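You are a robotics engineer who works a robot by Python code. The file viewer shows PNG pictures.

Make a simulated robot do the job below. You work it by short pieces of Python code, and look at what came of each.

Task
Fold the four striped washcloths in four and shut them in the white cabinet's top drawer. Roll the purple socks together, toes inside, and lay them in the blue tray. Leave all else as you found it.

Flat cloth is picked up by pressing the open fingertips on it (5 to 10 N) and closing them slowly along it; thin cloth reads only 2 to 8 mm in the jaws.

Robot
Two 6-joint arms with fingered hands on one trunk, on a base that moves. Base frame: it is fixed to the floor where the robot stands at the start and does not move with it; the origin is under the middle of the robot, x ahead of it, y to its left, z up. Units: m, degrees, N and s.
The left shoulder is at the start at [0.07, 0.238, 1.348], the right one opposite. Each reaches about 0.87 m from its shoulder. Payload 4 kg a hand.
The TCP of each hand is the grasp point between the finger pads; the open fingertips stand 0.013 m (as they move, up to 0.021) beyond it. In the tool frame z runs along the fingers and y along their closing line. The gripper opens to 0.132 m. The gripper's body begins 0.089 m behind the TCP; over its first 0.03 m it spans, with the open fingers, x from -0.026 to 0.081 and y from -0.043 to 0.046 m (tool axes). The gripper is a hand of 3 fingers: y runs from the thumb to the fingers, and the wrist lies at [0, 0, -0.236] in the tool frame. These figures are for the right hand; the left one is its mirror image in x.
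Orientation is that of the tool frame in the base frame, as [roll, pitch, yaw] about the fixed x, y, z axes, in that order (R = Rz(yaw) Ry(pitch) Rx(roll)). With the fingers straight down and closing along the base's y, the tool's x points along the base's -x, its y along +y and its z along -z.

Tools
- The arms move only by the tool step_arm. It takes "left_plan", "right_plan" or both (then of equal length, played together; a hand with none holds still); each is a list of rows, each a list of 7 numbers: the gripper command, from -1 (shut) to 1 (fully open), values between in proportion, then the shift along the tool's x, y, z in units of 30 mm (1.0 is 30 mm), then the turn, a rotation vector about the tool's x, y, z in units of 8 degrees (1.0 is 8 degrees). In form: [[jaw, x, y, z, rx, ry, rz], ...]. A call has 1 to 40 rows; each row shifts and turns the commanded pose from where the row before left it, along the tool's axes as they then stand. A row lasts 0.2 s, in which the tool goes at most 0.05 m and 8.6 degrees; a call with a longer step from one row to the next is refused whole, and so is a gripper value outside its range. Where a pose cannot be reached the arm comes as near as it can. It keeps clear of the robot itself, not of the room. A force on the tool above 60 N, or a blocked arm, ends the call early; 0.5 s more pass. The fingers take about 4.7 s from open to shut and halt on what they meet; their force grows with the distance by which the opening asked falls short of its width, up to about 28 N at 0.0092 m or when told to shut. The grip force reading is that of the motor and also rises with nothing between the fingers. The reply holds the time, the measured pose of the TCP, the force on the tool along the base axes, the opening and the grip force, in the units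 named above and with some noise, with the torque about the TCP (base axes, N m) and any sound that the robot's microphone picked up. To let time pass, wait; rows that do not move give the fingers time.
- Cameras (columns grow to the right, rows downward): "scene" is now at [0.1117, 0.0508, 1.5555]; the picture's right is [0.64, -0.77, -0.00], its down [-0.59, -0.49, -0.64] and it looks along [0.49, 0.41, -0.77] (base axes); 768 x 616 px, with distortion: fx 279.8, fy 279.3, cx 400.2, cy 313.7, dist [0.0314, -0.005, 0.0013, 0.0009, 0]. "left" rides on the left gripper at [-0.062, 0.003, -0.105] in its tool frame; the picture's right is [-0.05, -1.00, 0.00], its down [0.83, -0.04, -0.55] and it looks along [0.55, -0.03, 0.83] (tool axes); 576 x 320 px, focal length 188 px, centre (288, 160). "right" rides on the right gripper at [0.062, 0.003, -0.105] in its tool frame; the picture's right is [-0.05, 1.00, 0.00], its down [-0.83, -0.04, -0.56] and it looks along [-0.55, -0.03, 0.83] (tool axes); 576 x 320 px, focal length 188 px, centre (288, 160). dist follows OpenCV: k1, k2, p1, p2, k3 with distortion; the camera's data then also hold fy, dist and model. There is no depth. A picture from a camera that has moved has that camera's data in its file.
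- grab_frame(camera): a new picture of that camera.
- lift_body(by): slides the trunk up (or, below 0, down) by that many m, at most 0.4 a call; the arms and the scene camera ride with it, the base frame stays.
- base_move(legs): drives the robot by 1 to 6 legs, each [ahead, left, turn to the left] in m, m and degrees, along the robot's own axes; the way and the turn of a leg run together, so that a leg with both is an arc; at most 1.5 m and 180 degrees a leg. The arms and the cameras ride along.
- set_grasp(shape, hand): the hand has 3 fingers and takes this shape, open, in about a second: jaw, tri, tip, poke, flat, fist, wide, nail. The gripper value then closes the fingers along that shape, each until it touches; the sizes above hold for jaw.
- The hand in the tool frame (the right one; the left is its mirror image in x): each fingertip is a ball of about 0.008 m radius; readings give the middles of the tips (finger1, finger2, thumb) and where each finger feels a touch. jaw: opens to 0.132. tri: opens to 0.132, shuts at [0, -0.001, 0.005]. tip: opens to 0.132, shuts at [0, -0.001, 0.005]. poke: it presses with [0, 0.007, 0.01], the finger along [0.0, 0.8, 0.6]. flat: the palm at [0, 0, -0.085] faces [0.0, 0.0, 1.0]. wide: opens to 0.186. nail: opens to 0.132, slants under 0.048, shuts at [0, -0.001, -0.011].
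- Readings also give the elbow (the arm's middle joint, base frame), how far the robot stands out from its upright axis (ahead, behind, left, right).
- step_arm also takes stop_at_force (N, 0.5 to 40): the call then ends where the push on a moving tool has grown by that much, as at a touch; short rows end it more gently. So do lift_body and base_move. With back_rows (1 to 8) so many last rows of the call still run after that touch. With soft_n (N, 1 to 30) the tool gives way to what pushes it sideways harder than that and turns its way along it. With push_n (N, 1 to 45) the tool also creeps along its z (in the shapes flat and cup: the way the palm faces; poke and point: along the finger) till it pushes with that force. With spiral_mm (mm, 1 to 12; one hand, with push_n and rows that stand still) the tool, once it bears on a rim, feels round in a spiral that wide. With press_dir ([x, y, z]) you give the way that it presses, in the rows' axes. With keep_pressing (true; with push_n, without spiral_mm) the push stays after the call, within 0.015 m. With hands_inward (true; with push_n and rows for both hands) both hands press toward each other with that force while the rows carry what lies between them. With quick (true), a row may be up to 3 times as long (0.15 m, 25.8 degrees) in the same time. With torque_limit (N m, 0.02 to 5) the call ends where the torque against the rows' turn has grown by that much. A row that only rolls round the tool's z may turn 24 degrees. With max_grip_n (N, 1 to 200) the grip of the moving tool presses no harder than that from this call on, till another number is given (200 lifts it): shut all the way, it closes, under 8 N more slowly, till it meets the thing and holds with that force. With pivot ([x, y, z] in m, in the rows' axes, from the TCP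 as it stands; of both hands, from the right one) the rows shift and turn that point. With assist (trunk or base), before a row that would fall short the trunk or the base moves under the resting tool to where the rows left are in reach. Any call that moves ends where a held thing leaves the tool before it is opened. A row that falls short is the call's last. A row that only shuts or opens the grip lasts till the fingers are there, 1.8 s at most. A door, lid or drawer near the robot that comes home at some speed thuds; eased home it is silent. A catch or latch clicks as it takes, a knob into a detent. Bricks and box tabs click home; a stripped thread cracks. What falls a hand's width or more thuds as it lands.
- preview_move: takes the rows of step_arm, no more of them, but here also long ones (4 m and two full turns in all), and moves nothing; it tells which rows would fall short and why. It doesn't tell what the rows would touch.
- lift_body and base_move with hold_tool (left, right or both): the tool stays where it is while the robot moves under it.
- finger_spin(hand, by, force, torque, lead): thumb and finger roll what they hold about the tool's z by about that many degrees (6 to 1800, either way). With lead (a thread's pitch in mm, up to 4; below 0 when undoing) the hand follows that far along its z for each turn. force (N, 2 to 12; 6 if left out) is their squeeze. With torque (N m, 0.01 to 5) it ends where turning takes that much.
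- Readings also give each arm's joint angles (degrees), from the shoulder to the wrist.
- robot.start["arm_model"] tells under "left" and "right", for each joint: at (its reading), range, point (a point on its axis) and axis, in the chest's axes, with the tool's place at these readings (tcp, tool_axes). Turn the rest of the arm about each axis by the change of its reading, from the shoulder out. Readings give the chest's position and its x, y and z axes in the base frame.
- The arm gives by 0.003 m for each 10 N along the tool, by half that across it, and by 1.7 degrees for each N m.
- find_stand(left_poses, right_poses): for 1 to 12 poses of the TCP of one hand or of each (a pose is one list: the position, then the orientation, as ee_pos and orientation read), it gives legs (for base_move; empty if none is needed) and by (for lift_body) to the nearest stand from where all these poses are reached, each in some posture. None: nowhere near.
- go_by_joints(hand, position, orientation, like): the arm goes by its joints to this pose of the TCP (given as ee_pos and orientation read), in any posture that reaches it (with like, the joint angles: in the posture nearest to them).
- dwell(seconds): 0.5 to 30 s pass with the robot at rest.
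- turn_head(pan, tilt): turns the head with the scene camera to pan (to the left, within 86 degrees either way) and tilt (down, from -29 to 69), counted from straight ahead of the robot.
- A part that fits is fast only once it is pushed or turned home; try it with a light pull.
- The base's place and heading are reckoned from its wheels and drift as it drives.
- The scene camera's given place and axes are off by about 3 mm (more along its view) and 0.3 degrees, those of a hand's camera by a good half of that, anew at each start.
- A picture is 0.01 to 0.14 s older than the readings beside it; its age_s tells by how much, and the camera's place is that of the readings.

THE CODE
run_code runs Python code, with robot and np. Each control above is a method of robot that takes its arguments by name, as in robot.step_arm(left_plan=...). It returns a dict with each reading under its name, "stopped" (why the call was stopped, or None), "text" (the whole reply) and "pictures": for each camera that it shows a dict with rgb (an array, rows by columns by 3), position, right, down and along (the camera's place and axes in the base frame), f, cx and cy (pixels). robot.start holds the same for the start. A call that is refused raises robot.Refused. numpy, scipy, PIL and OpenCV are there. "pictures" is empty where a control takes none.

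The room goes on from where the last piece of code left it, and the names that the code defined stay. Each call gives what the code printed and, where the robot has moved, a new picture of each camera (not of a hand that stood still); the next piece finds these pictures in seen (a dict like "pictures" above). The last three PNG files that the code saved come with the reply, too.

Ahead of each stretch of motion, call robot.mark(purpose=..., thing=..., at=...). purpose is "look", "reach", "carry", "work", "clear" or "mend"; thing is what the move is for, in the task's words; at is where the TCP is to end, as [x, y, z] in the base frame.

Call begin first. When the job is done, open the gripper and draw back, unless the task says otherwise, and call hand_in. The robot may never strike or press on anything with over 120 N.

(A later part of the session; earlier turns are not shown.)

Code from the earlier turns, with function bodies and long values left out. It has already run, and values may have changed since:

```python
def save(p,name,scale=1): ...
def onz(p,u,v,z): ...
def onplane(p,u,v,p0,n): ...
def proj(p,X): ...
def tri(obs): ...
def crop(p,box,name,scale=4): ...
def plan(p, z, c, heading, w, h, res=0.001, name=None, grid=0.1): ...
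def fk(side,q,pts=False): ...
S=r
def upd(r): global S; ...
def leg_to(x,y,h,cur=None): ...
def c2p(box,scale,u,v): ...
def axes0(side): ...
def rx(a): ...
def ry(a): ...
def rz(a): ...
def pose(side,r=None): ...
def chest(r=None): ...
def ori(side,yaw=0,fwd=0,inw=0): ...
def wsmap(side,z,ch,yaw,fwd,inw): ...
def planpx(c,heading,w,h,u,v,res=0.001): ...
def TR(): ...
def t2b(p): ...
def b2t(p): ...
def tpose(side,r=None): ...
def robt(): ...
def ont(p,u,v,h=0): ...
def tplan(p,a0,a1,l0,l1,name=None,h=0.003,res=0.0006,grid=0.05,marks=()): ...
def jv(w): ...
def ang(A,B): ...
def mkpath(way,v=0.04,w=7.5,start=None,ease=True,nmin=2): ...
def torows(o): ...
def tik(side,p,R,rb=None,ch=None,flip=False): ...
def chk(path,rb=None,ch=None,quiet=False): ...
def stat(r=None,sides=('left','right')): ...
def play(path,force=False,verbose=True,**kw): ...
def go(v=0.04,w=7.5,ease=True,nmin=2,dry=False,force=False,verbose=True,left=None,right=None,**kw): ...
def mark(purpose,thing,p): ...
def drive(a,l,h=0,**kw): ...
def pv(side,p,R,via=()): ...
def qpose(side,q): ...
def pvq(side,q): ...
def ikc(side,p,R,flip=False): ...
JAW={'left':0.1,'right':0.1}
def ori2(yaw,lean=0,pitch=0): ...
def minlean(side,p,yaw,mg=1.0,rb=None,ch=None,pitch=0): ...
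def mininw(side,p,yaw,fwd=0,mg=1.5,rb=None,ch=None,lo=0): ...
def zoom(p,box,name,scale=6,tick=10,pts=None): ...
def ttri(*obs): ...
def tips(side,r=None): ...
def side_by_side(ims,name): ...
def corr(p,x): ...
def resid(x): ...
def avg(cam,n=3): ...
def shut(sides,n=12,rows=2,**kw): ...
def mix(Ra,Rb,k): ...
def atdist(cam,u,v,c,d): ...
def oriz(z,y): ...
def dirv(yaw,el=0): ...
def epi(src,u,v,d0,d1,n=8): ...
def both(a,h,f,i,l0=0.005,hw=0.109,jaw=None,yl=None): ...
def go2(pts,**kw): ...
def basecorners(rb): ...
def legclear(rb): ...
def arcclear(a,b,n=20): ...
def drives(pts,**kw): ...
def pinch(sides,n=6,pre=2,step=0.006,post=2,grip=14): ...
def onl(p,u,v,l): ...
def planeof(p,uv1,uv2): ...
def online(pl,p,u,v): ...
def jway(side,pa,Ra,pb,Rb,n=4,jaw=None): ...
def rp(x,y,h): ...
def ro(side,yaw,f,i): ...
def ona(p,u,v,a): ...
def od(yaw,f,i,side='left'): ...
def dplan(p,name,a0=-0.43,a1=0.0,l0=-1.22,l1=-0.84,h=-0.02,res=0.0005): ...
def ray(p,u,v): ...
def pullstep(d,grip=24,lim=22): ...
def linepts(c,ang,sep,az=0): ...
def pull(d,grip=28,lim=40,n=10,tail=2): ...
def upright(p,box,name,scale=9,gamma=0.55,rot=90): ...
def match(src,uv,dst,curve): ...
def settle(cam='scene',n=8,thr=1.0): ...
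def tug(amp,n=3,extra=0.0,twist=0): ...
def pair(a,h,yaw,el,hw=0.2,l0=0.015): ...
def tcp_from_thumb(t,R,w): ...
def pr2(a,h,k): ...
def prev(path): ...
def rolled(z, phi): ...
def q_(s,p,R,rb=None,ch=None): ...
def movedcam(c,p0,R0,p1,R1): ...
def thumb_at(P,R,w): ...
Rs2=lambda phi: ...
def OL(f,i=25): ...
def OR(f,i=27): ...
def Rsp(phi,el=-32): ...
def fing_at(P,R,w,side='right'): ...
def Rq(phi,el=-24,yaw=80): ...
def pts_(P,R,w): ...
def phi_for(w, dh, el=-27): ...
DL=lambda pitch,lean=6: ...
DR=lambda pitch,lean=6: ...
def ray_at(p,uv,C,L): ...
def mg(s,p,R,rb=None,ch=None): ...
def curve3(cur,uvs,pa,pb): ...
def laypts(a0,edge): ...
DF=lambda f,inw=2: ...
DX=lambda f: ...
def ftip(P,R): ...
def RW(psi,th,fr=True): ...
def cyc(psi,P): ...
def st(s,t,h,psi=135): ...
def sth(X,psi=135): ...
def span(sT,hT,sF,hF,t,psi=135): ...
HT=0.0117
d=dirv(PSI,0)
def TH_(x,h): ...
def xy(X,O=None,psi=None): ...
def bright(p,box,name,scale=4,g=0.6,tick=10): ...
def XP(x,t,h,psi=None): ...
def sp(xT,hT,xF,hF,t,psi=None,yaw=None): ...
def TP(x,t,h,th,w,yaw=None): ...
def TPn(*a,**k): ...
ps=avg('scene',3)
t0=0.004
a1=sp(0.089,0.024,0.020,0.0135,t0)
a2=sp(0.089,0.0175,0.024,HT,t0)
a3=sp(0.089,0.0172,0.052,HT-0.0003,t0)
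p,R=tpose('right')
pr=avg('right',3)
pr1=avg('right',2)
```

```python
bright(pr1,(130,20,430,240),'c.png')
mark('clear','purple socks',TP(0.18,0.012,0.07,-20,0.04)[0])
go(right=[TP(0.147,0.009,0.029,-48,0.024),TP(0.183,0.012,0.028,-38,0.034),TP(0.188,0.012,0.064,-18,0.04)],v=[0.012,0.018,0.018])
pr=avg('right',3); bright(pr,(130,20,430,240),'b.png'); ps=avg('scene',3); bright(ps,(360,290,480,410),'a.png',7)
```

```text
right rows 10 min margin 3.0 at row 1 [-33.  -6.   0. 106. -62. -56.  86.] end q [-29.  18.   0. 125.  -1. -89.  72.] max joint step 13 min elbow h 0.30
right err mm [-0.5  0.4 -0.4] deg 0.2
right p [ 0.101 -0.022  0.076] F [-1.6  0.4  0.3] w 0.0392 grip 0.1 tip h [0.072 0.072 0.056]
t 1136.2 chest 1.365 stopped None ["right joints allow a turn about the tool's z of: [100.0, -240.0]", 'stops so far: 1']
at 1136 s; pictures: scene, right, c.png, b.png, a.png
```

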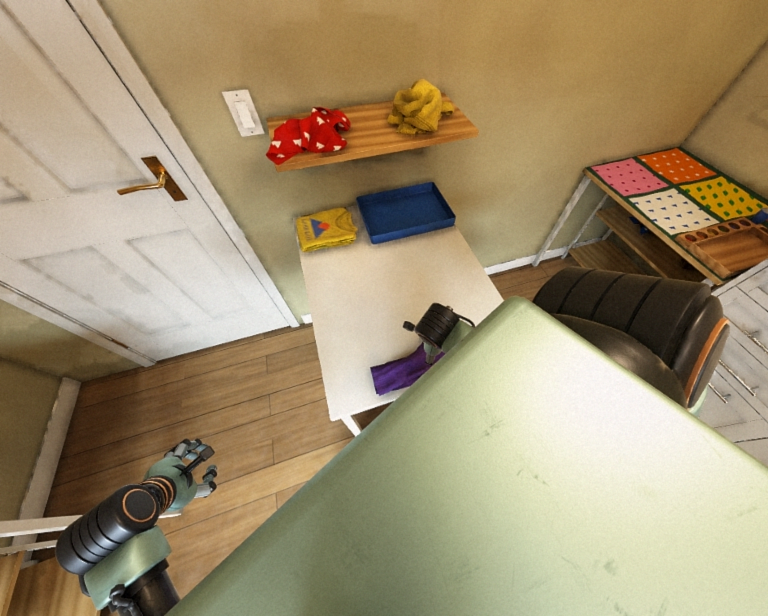

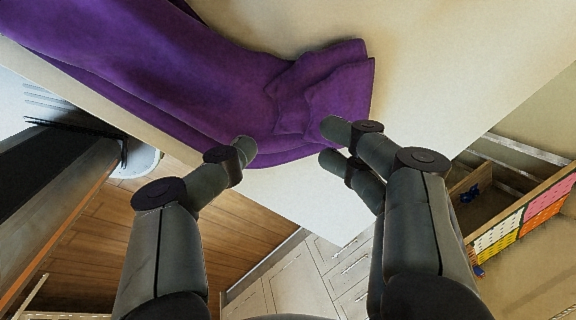

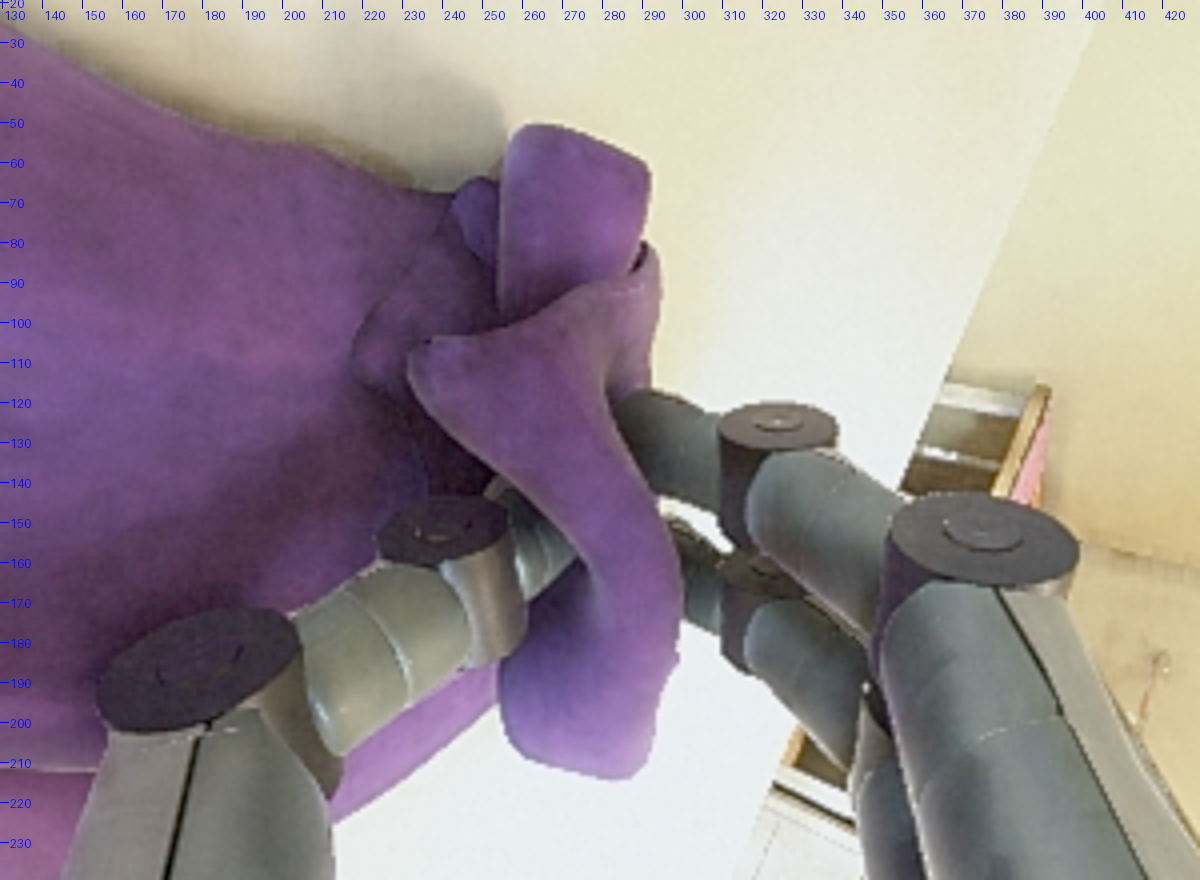

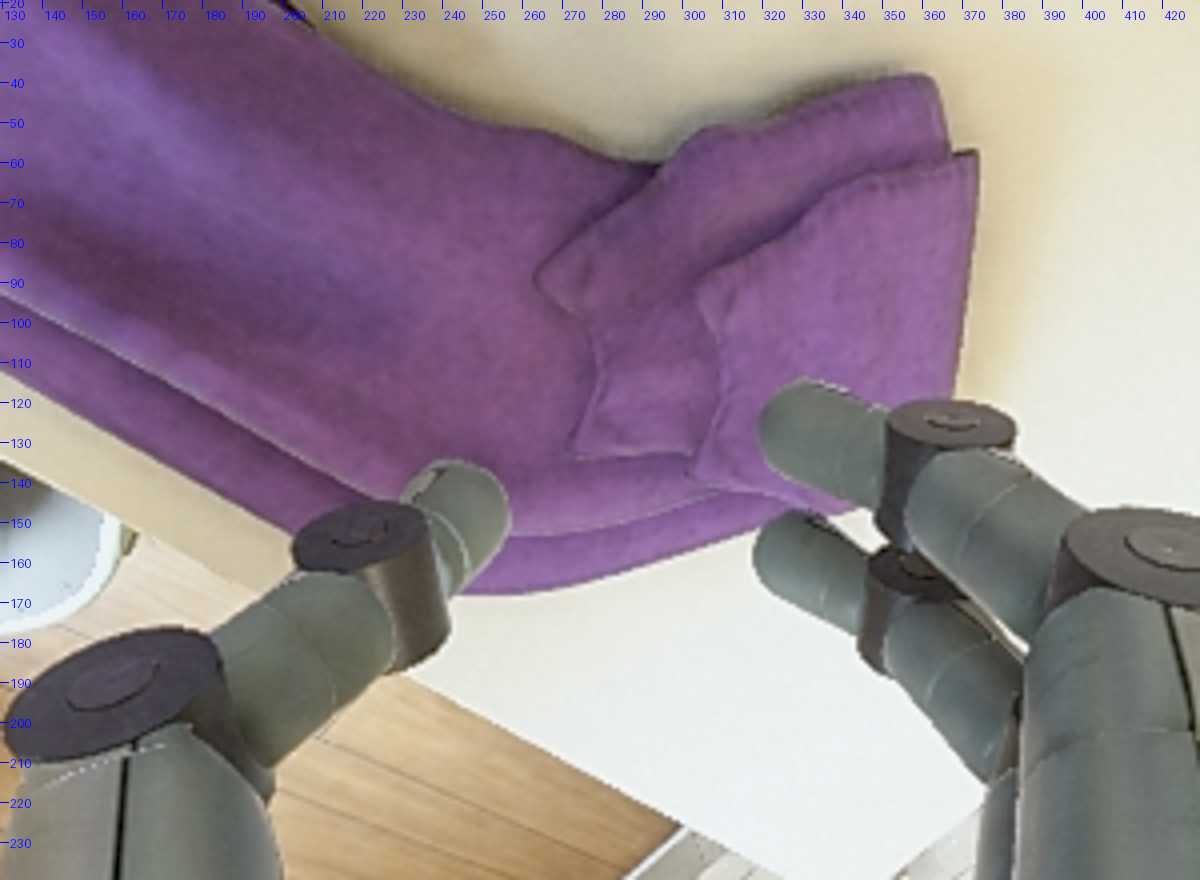

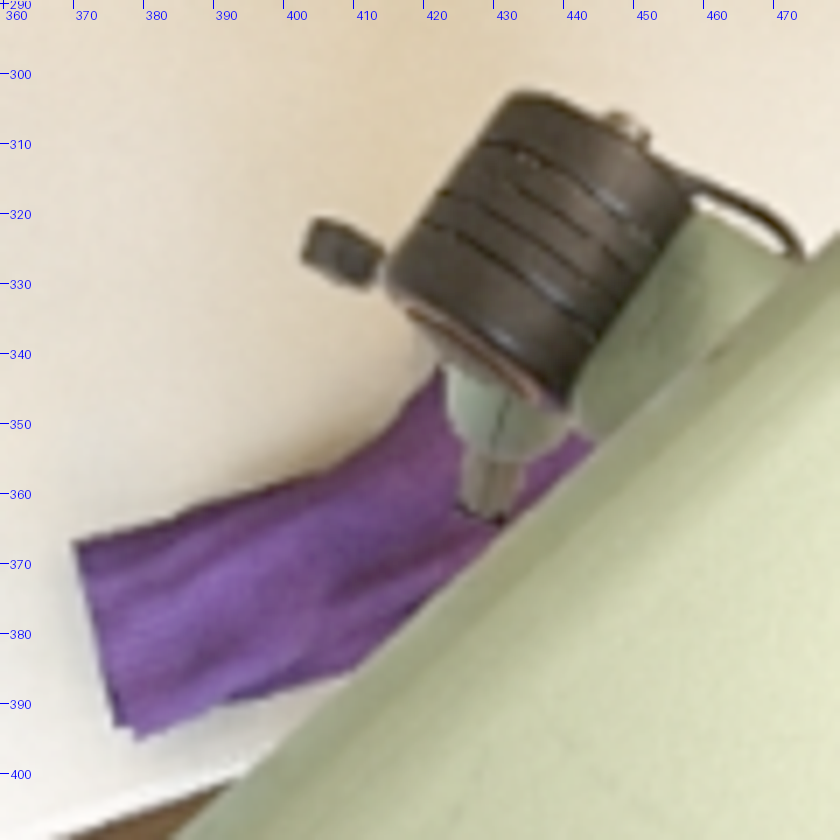

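```python
for nm,uv,h in [('low nose far',(373,57),0.008),('low nose',(368,118),0.008),('up nose far',(362,38),0.01),('low tip far',(303,90),0.012),('low tip near',(302,137),0.012),('up tip far',(263,89),0.01),('up tip near',(271,133),0.01),('near edge',(250,168),0.004),('near edge2',(135,115),0.004),('far edge',(262,52),0.006),('far edge2',(200,20),0.006),('table edge',(200,165),0.002)]:
    X=ont(pr,*uv,h); print(nm,xy(X),X.round(3))
t0=0.006
tgt=sp(0.105,0.04,0.045,0.022,t0)
mark('reach','purple socks',tgt[0])
go(right=[sp(0.125,0.064,0.068,0.052,t0),tgt],v=0.018,verbose=False)
pr1=pr; pr=avg('right',3); bright(pr,(130,20,430,240),'b.png')
```

```text
low nose far [0.052 0.052 0.008] [ 0.211 -0.061  0.008]
low nose [ 0.044 -0.012  0.008] [ 0.178 -0.115  0.008]
up nose far [0.069 0.068 0.01 ] [ 0.208 -0.038  0.01 ]
low tip far [0.127 0.031 0.012] [ 0.14  -0.03   0.012]
low tip near [ 0.128 -0.017  0.012] [ 0.109 -0.066  0.012]
up tip far [0.163 0.036 0.01 ] [ 0.115 -0.004  0.01 ]
up tip near [ 0.16  -0.007  0.01 ] [ 0.09  -0.038  0.01 ]
near edge [ 0.187 -0.047  0.004] [ 0.045 -0.052  0.004]
near edge2 [0.266 0.027 0.004] [0.03  0.055 0.004]
far edge [0.159 0.063 0.006] [0.135 0.016 0.006]
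far edge2 [0.2   0.085 0.006] [0.117 0.058 0.006]
table edge [ 0.235 -0.031  0.002] [ 0.017 -0.01   0.002]
at 1139 s; pictures: scene, right, b.png
```

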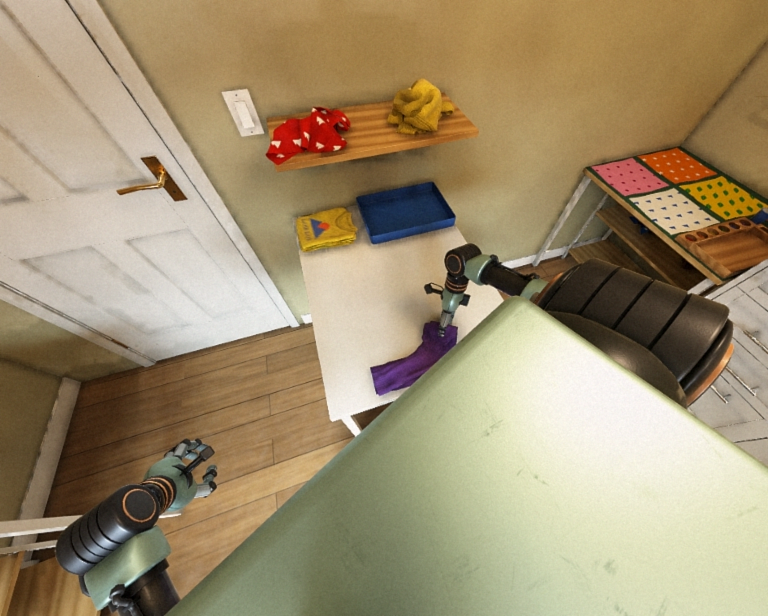

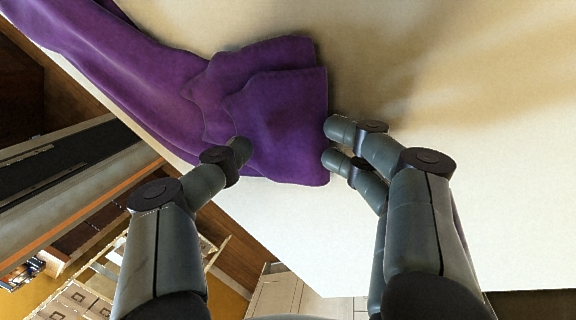

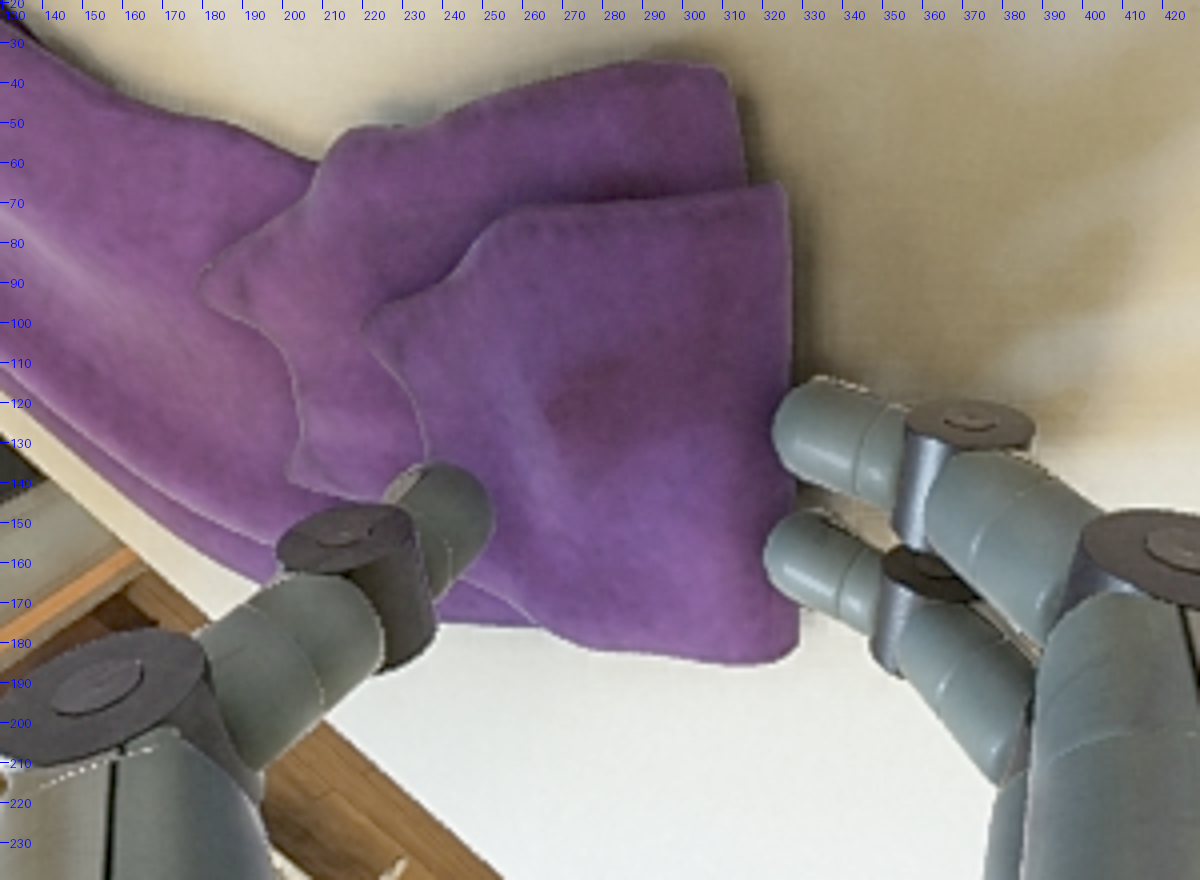

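```python
t0=0.008
a0=sp(0.098,0.034,0.030,0.018,t0); a1=sp(0.096,0.022,0.030,0.0130,t0); a2=sp(0.096,0.0178,0.034,HT,t0); a3=sp(0.096,0.0172,0.060,HT-0.0005,t0)
mark('work','purple socks',a3[0])
go(right=[a0,a1,a2,a3],v=[0.01,0.007,0.004,0.0025],max_grip_n=10,verbose=False)
p,R=tpose('right'); print([xy(x) for x in tips('right')])
go(right=[(p+0.005*d+[0,0,-0.001],R,None)],v=0.003,ease=False,verbose=False)
shut(['right'],10)
print([xy(x) for x in tips('right')])
def CP(x,t,h,th,yaw,w=None): return (XP(x,t,h),RW(yaw,th),w)
go(right=[CP(0.086,0.009,0.042,2,140),CP(0.108,0.013,0.068,-4,135)],v=0.01)
pr=avg('right',3); bright(pr,(130,20,430,240),'b.png')
```

```text
[array([0.065, 0.02 , 0.014]), array([ 0.063, -0.004,  0.015]), array([0.089, 0.008, 0.019])]
right p [ 0.16  -0.075  0.019] F [-2.   1.1  4.7] w 0.0126 grip 10.0 tip h [0.006 0.005 0.011]
t 1143.3 chest 1.365 stopped None ['left_mean force: [-0.29, -0.05, 0.8]', 'right_mean force: [-0.33, -1.25, 4.97]', "right joints allow a turn about the tool's z of: [100.0, -230.0]", 'stops so far: 1']
[array([0.072, 0.02 , 0.014]), array([ 0.071, -0.004,  0.013]), array([0.094, 0.008, 0.019])]
right rows 8 min margin 29.7 at row 8 [-22.  40.   0. 112.  33. -85.  83.] end q [-22.  40.   0. 112.  33. -85.  83.] max joint step 4 min elbow h 0.34
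right err mm [-0.4 -0.4 -1.3] deg 0.4
right p [ 0.143 -0.056  0.067] F [-1.5  0.6  0.3] w 0.0109 grip 10.3 tip h [0.056 0.055 0.056]
t 1145.5 chest 1.365 stopped None ["right joints allow a turn about the tool's z of: [80.0, -250.0]", 'stops so far: 1']
at 1146 s; pictures: scene, right, b.png
```

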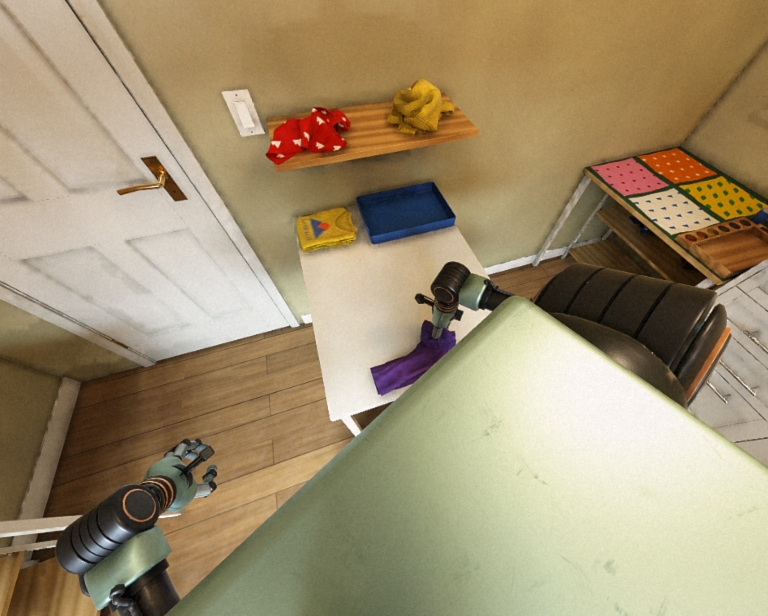

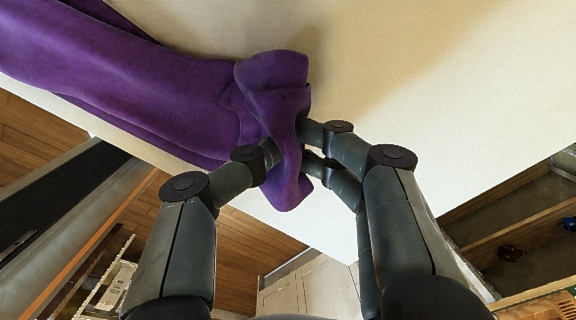

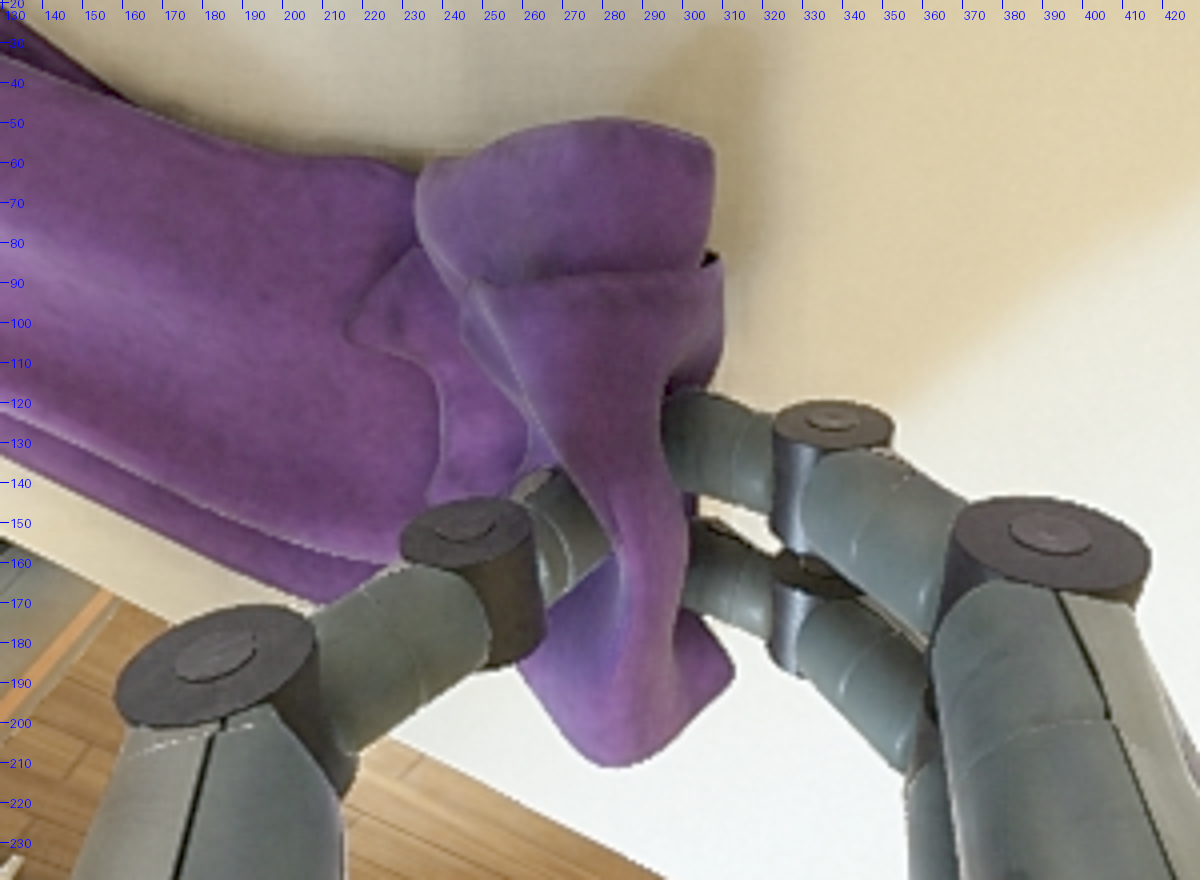

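```python
mark('work','purple socks',XP(0.182,0.026,0.034))
go(right=[CP(0.138,0.018,0.069,-10,129),CP(0.168,0.024,0.052,-16,123),CP(0.184,0.027,0.035,-20,120)],v=0.011,w=5)
pr=avg('right',3); bright(pr,(130,20,430,240),'b.png'); ps=avg('scene',3); bright(ps,(360,290,480,410),'a.png',7)
```

```text
right rows 11 min margin 11.8 at row 11 [-23.   3.   0. 114. -18. -89.  84.] end q [-23.   3.   0. 114. -18. -89.  84.] max joint step 6 min elbow h 0.28
right err mm [ 0.8 -0.6 -0.5] deg 0.3
right p [0.094 0.002 0.034] F [-1.5  0.6  1. ] w 0.0109 grip 10.0 tip h [0.027 0.027 0.022]
t 1149.0 chest 1.365 stopped None ["right joints allow a turn about the tool's z of: [80.0, -250.0]", 'stops so far: 1']
at 1149 s; pictures: scene, right, b.png, a.png
```

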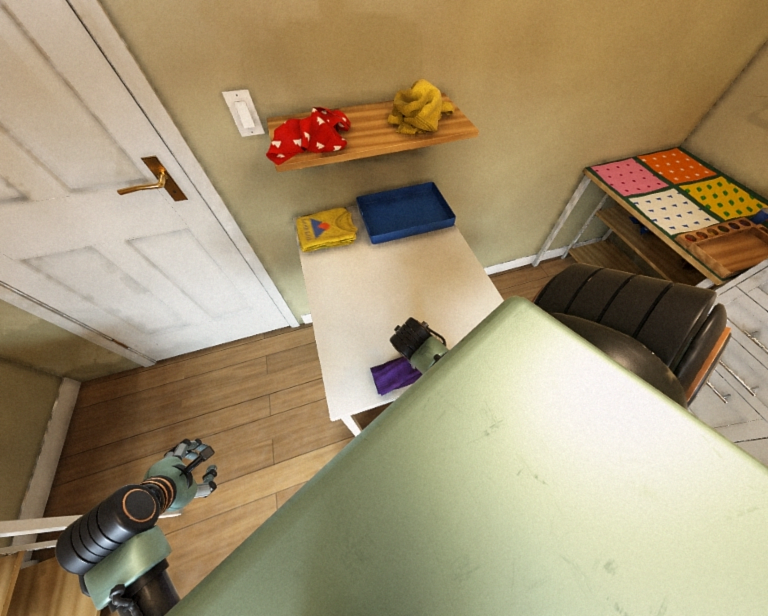

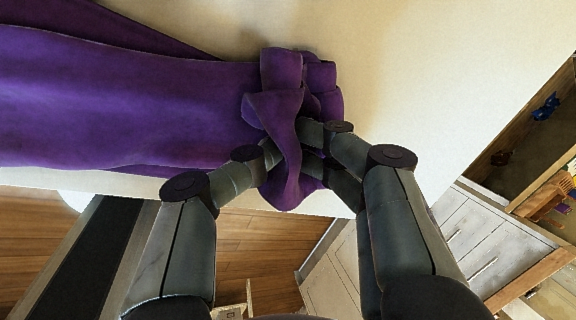

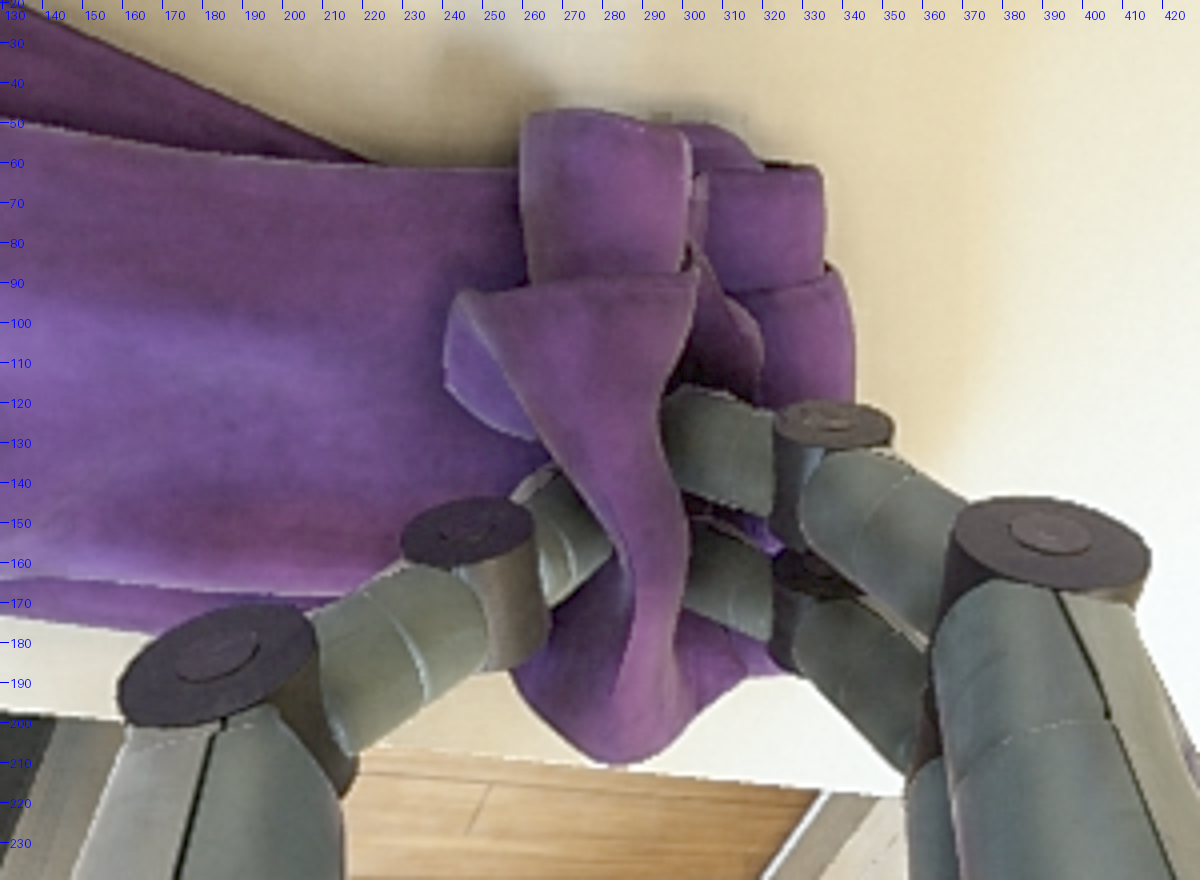

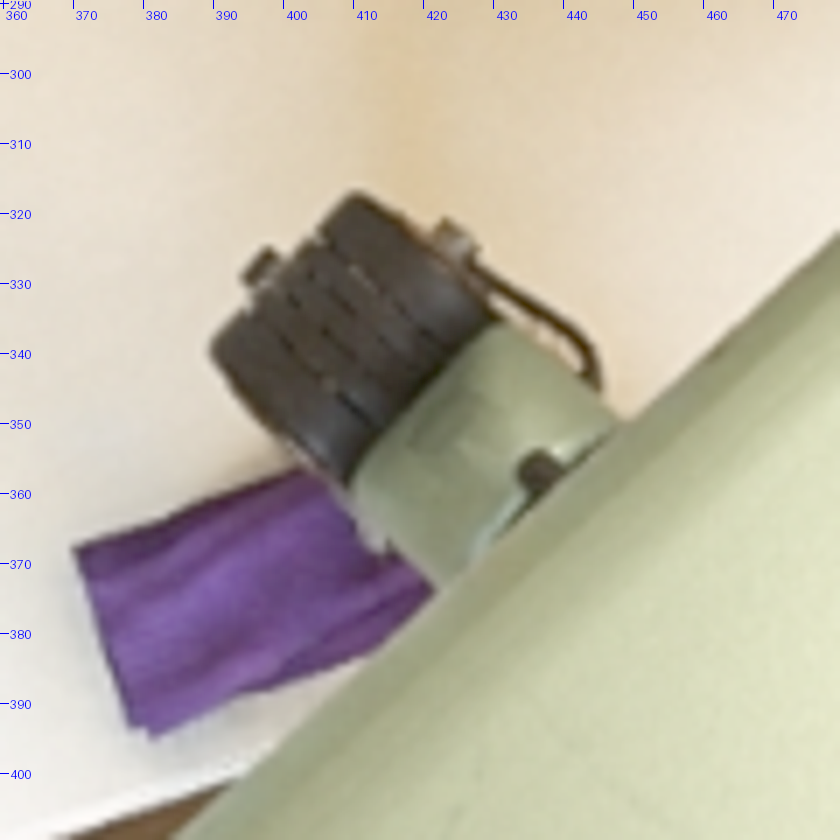

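```python
print(robt(), tpose('right'), tips('right'))
ps=avg('scene',4); pr=avg('right',4)
save(ps,'s.png'); save(pr,'r.png')
tplan(ps,-0.05,0.4,-0.25,0.3,'plan.png',0.01,0.0007)
```

```text
[-0.31   0.188 23.2  ] (array([0.094, 0.002, 0.034]), array([[ 0.866,  0.469,  0.172],
       [ 0.5  , -0.812, -0.301],
       [-0.002,  0.347, -0.938]])) [[ 0.11  -0.002  0.035]
 [ 0.09  -0.015  0.035]
 [ 0.09   0.009  0.03 ]]
at 1149 s; pictures: s.png, r.png, plan.png
```

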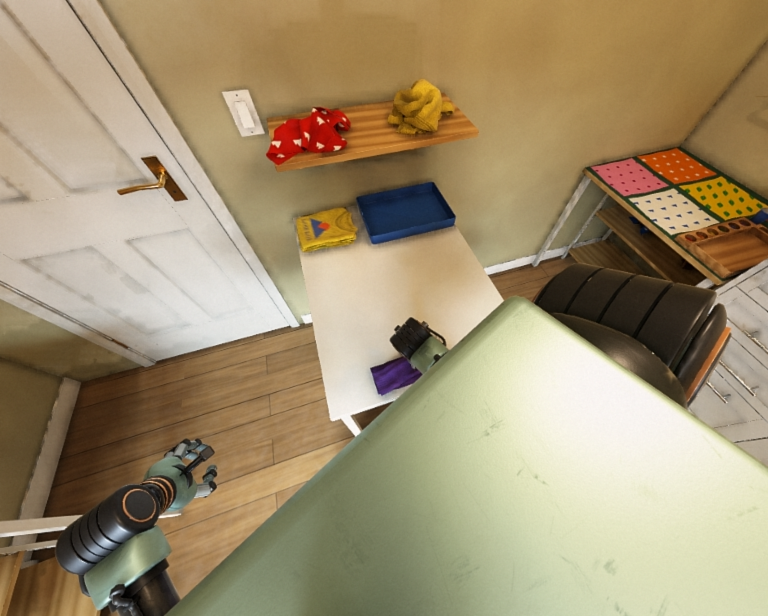

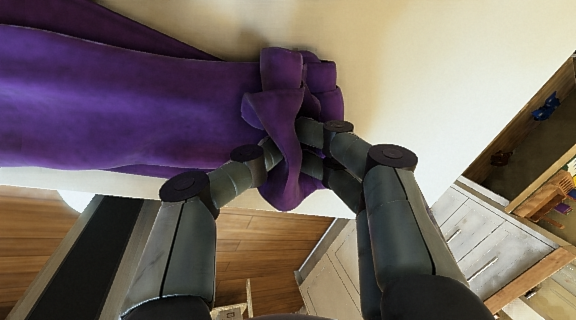

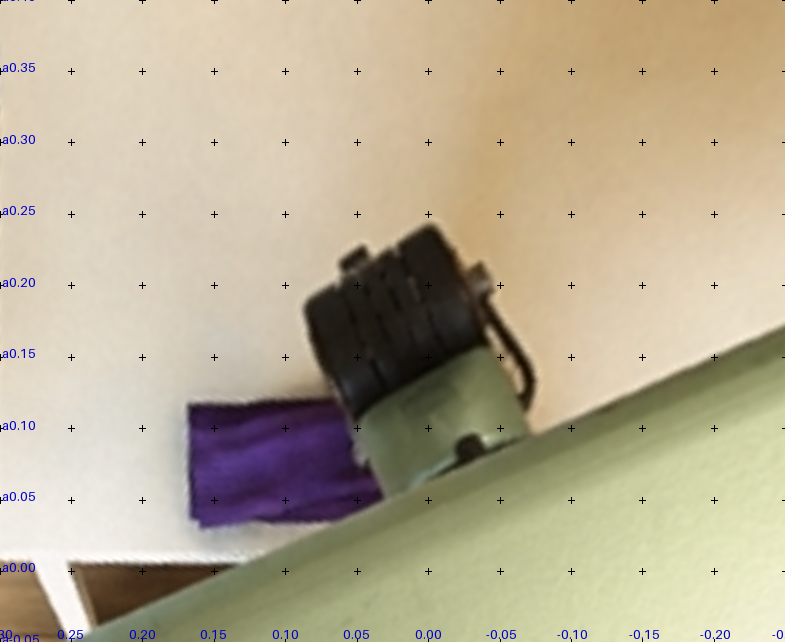

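```python
bright(pr,(200,20,400,230),'rz.png',scale=5)
tplan(pr,-0.02,0.25,-0.12,0.2,'plan2.png',0.008,0.0004,grid=0.02)
```

```text
at 1149 s; pictures: rz.png, plan2.png
```

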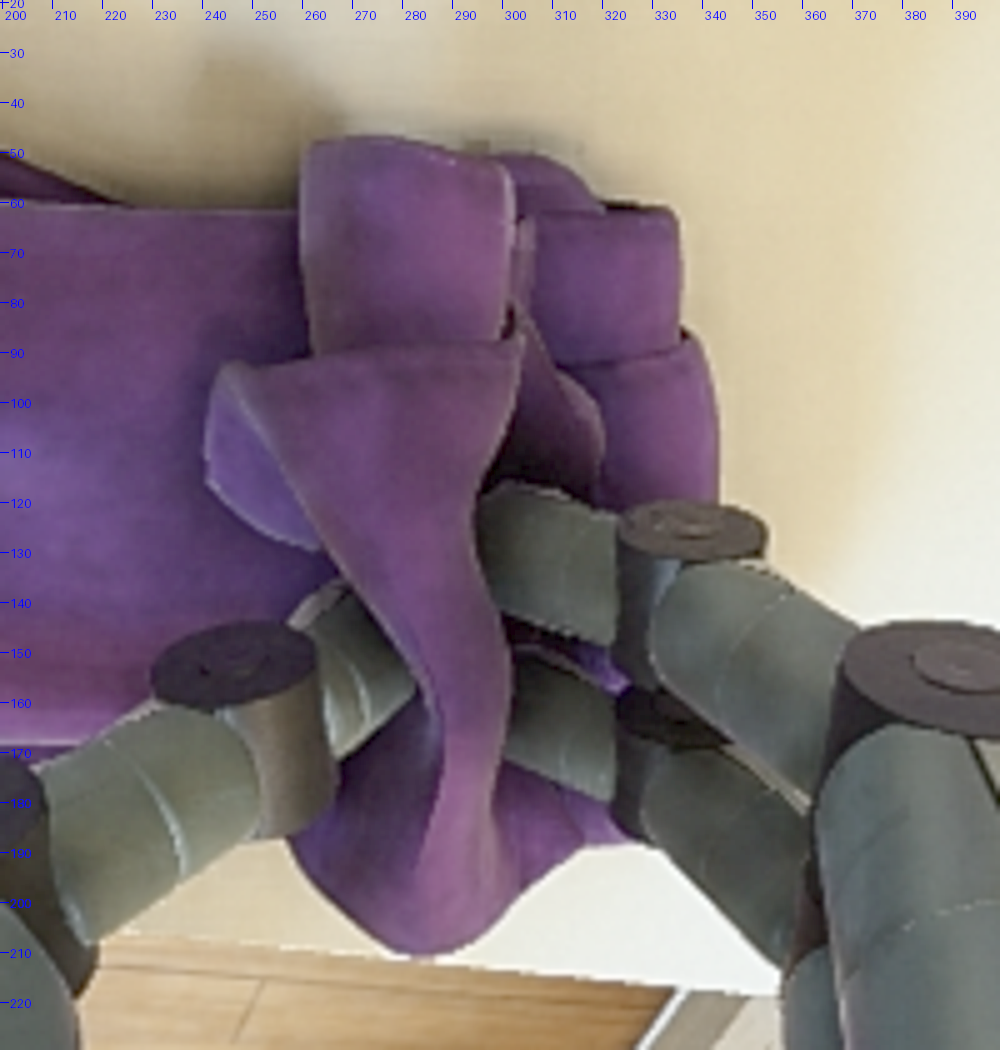

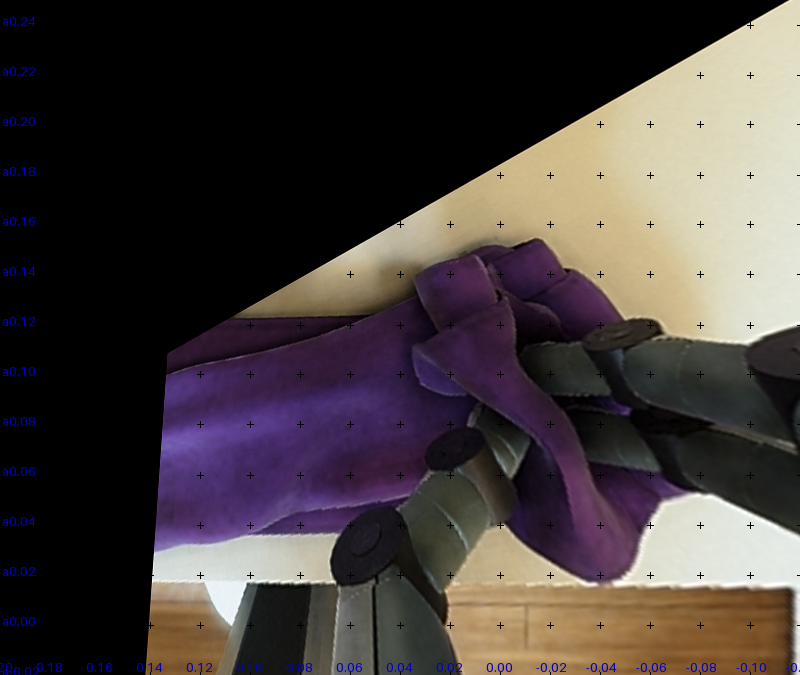

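```python
p0,R0=tpose('right')
f=dirv(113,0)
def P(x,h): 
    q=p0+x*f; q[2]=h; return q
mark('work','purple socks',P(0.075,0.034))
go(right=[(P(0.012,0.031),RW(117,-20),None)],v=0.006,w=3)
print(JAW)
pr=avg('right',3); bright(pr,(180,20,400,230),'rz.png',scale=4)
```

```text
right rows 5 min margin 8.8 at row 5 [-22.  -0.   0. 112. -20. -89.  86.] end q [-22.  -0.   0. 112. -20. -89.  86.] max joint step 1 min elbow h 0.28
right err mm [-0.2 -0.6  0.2] deg 0.1
right p [0.089 0.013 0.031] F [-1.3  0.   1. ] w 0.0109 grip 10.1 tip h [0.024 0.023 0.018]
t 1150.1 chest 1.365 stopped None ["right joints allow a turn about the tool's z of: [80.0, -250.0]", 'stops so far: 1']
{'left': np.float64(0.03), 'right': np.float64(0.0)}
at 1151 s; pictures: scene, right, rz.png
```

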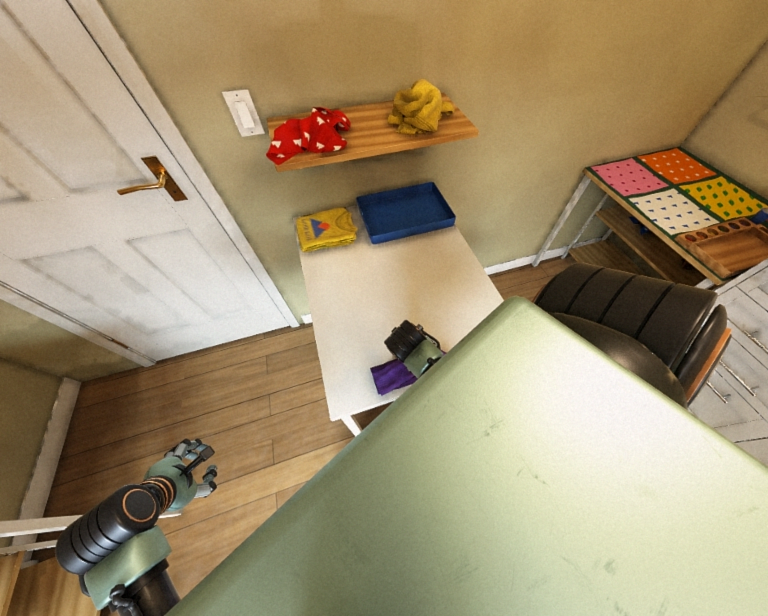

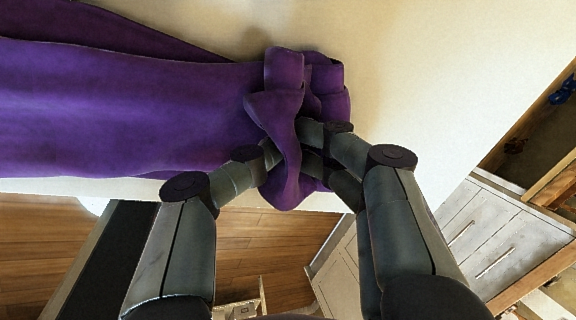

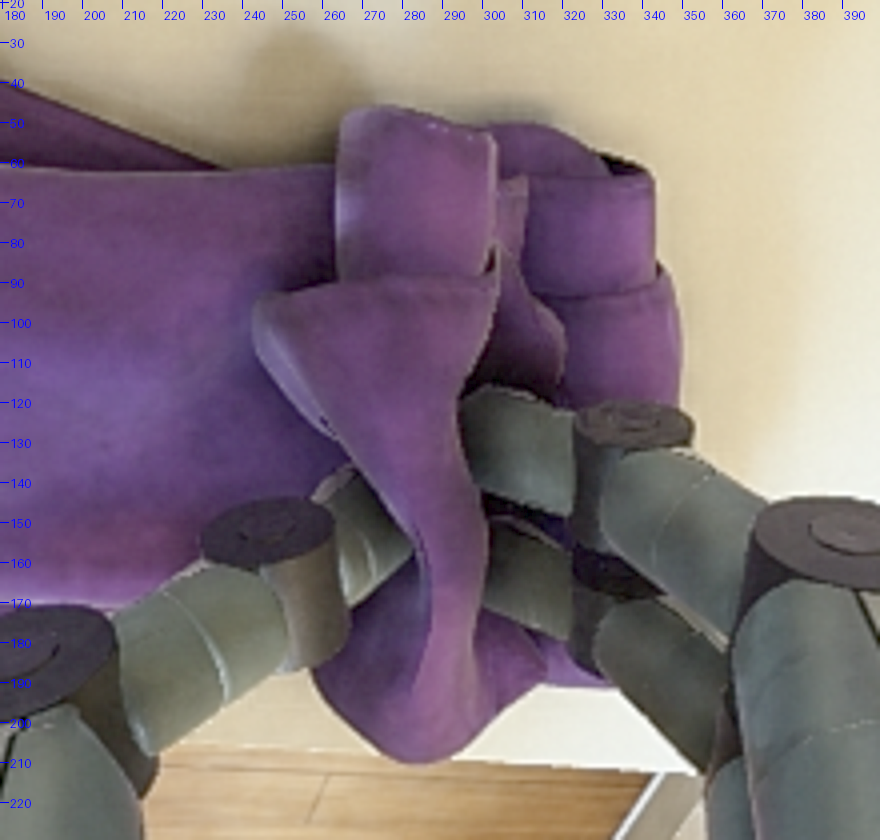

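```python
JAW['right']=0.008
go(right=[(P(0.021,0.0315),RW(116,-14),0.022),(P(0.036,0.031),RW(115,-8),0.034)],v=0.006,w=3)
pr=avg('right',3); bright(pr,(180,20,400,230),'rz.png',scale=4)
```

```text
right rows 7 min margin 9.5 at row 1 [-22.   0.   0. 113. -19. -90.  86.] end q [-21.   6.   0. 114.  -3. -93.  90.] max joint step 4 min elbow h 0.28
right err mm [-0.1  0.7  0.1] deg 0.2
right p [0.08  0.036 0.031] F [-1.5  0.2  1. ] w 0.0336 grip 0.0 tip h [0.022 0.021 0.015]
t 1156.0 chest 1.365 stopped None ["right joints allow a turn about the tool's z of: [80.0, -260.0]", 'stops so far: 1']
at 1157 s; pictures: scene, right, rz.png
```

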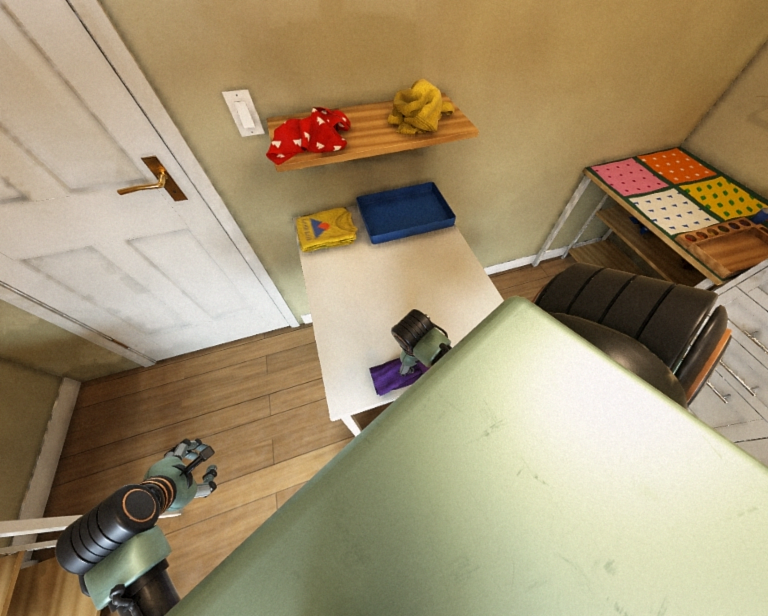

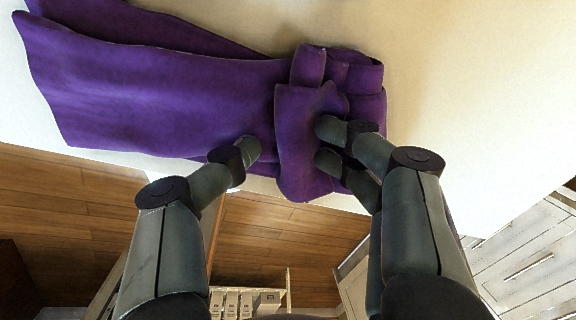

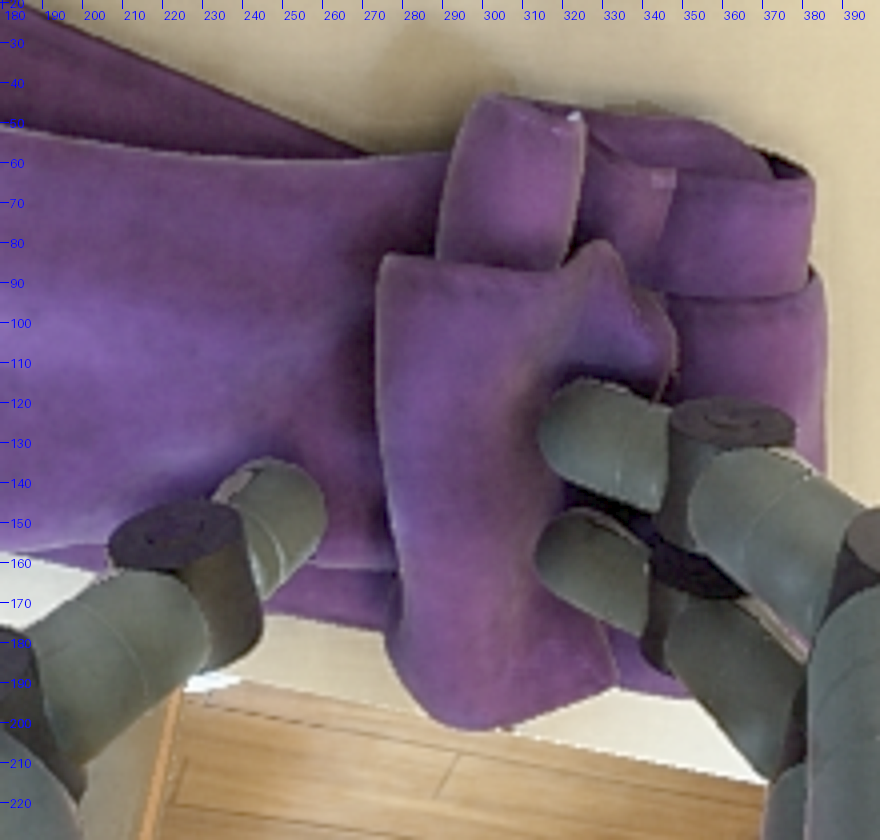

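```python
go(right=[(P(0.050,0.032),RW(114,0),0.036),(P(0.058,0.042),RW(113,3),0.04),(P(0.05,0.062),RW(111,3),0.05)],v=0.006,w=3)
pr=avg('right',3); bright(pr,(180,20,420,230),'rz.png',scale=4)
```

```text
right rows 11 min margin 15.6 at row 1 [-21.   6.   0. 114.  -1. -93.  91.] end q [-22.  16.   0. 119.  18. -96. 100.] max joint step 4 min elbow h 0.28
right err mm [ 0.4 -0.1 -0.4] deg 0.2
right p [0.075 0.048 0.062] F [-1.5  0.3  0.4] w 0.0496 grip 0.0 tip h [0.047 0.047 0.051]
t 1161.1 chest 1.365 stopped None ["right joints allow a turn about the tool's z of: [70.0, -270.0]", 'stops so far: 1']
at 1161 s; pictures: scene, right, rz.png
```

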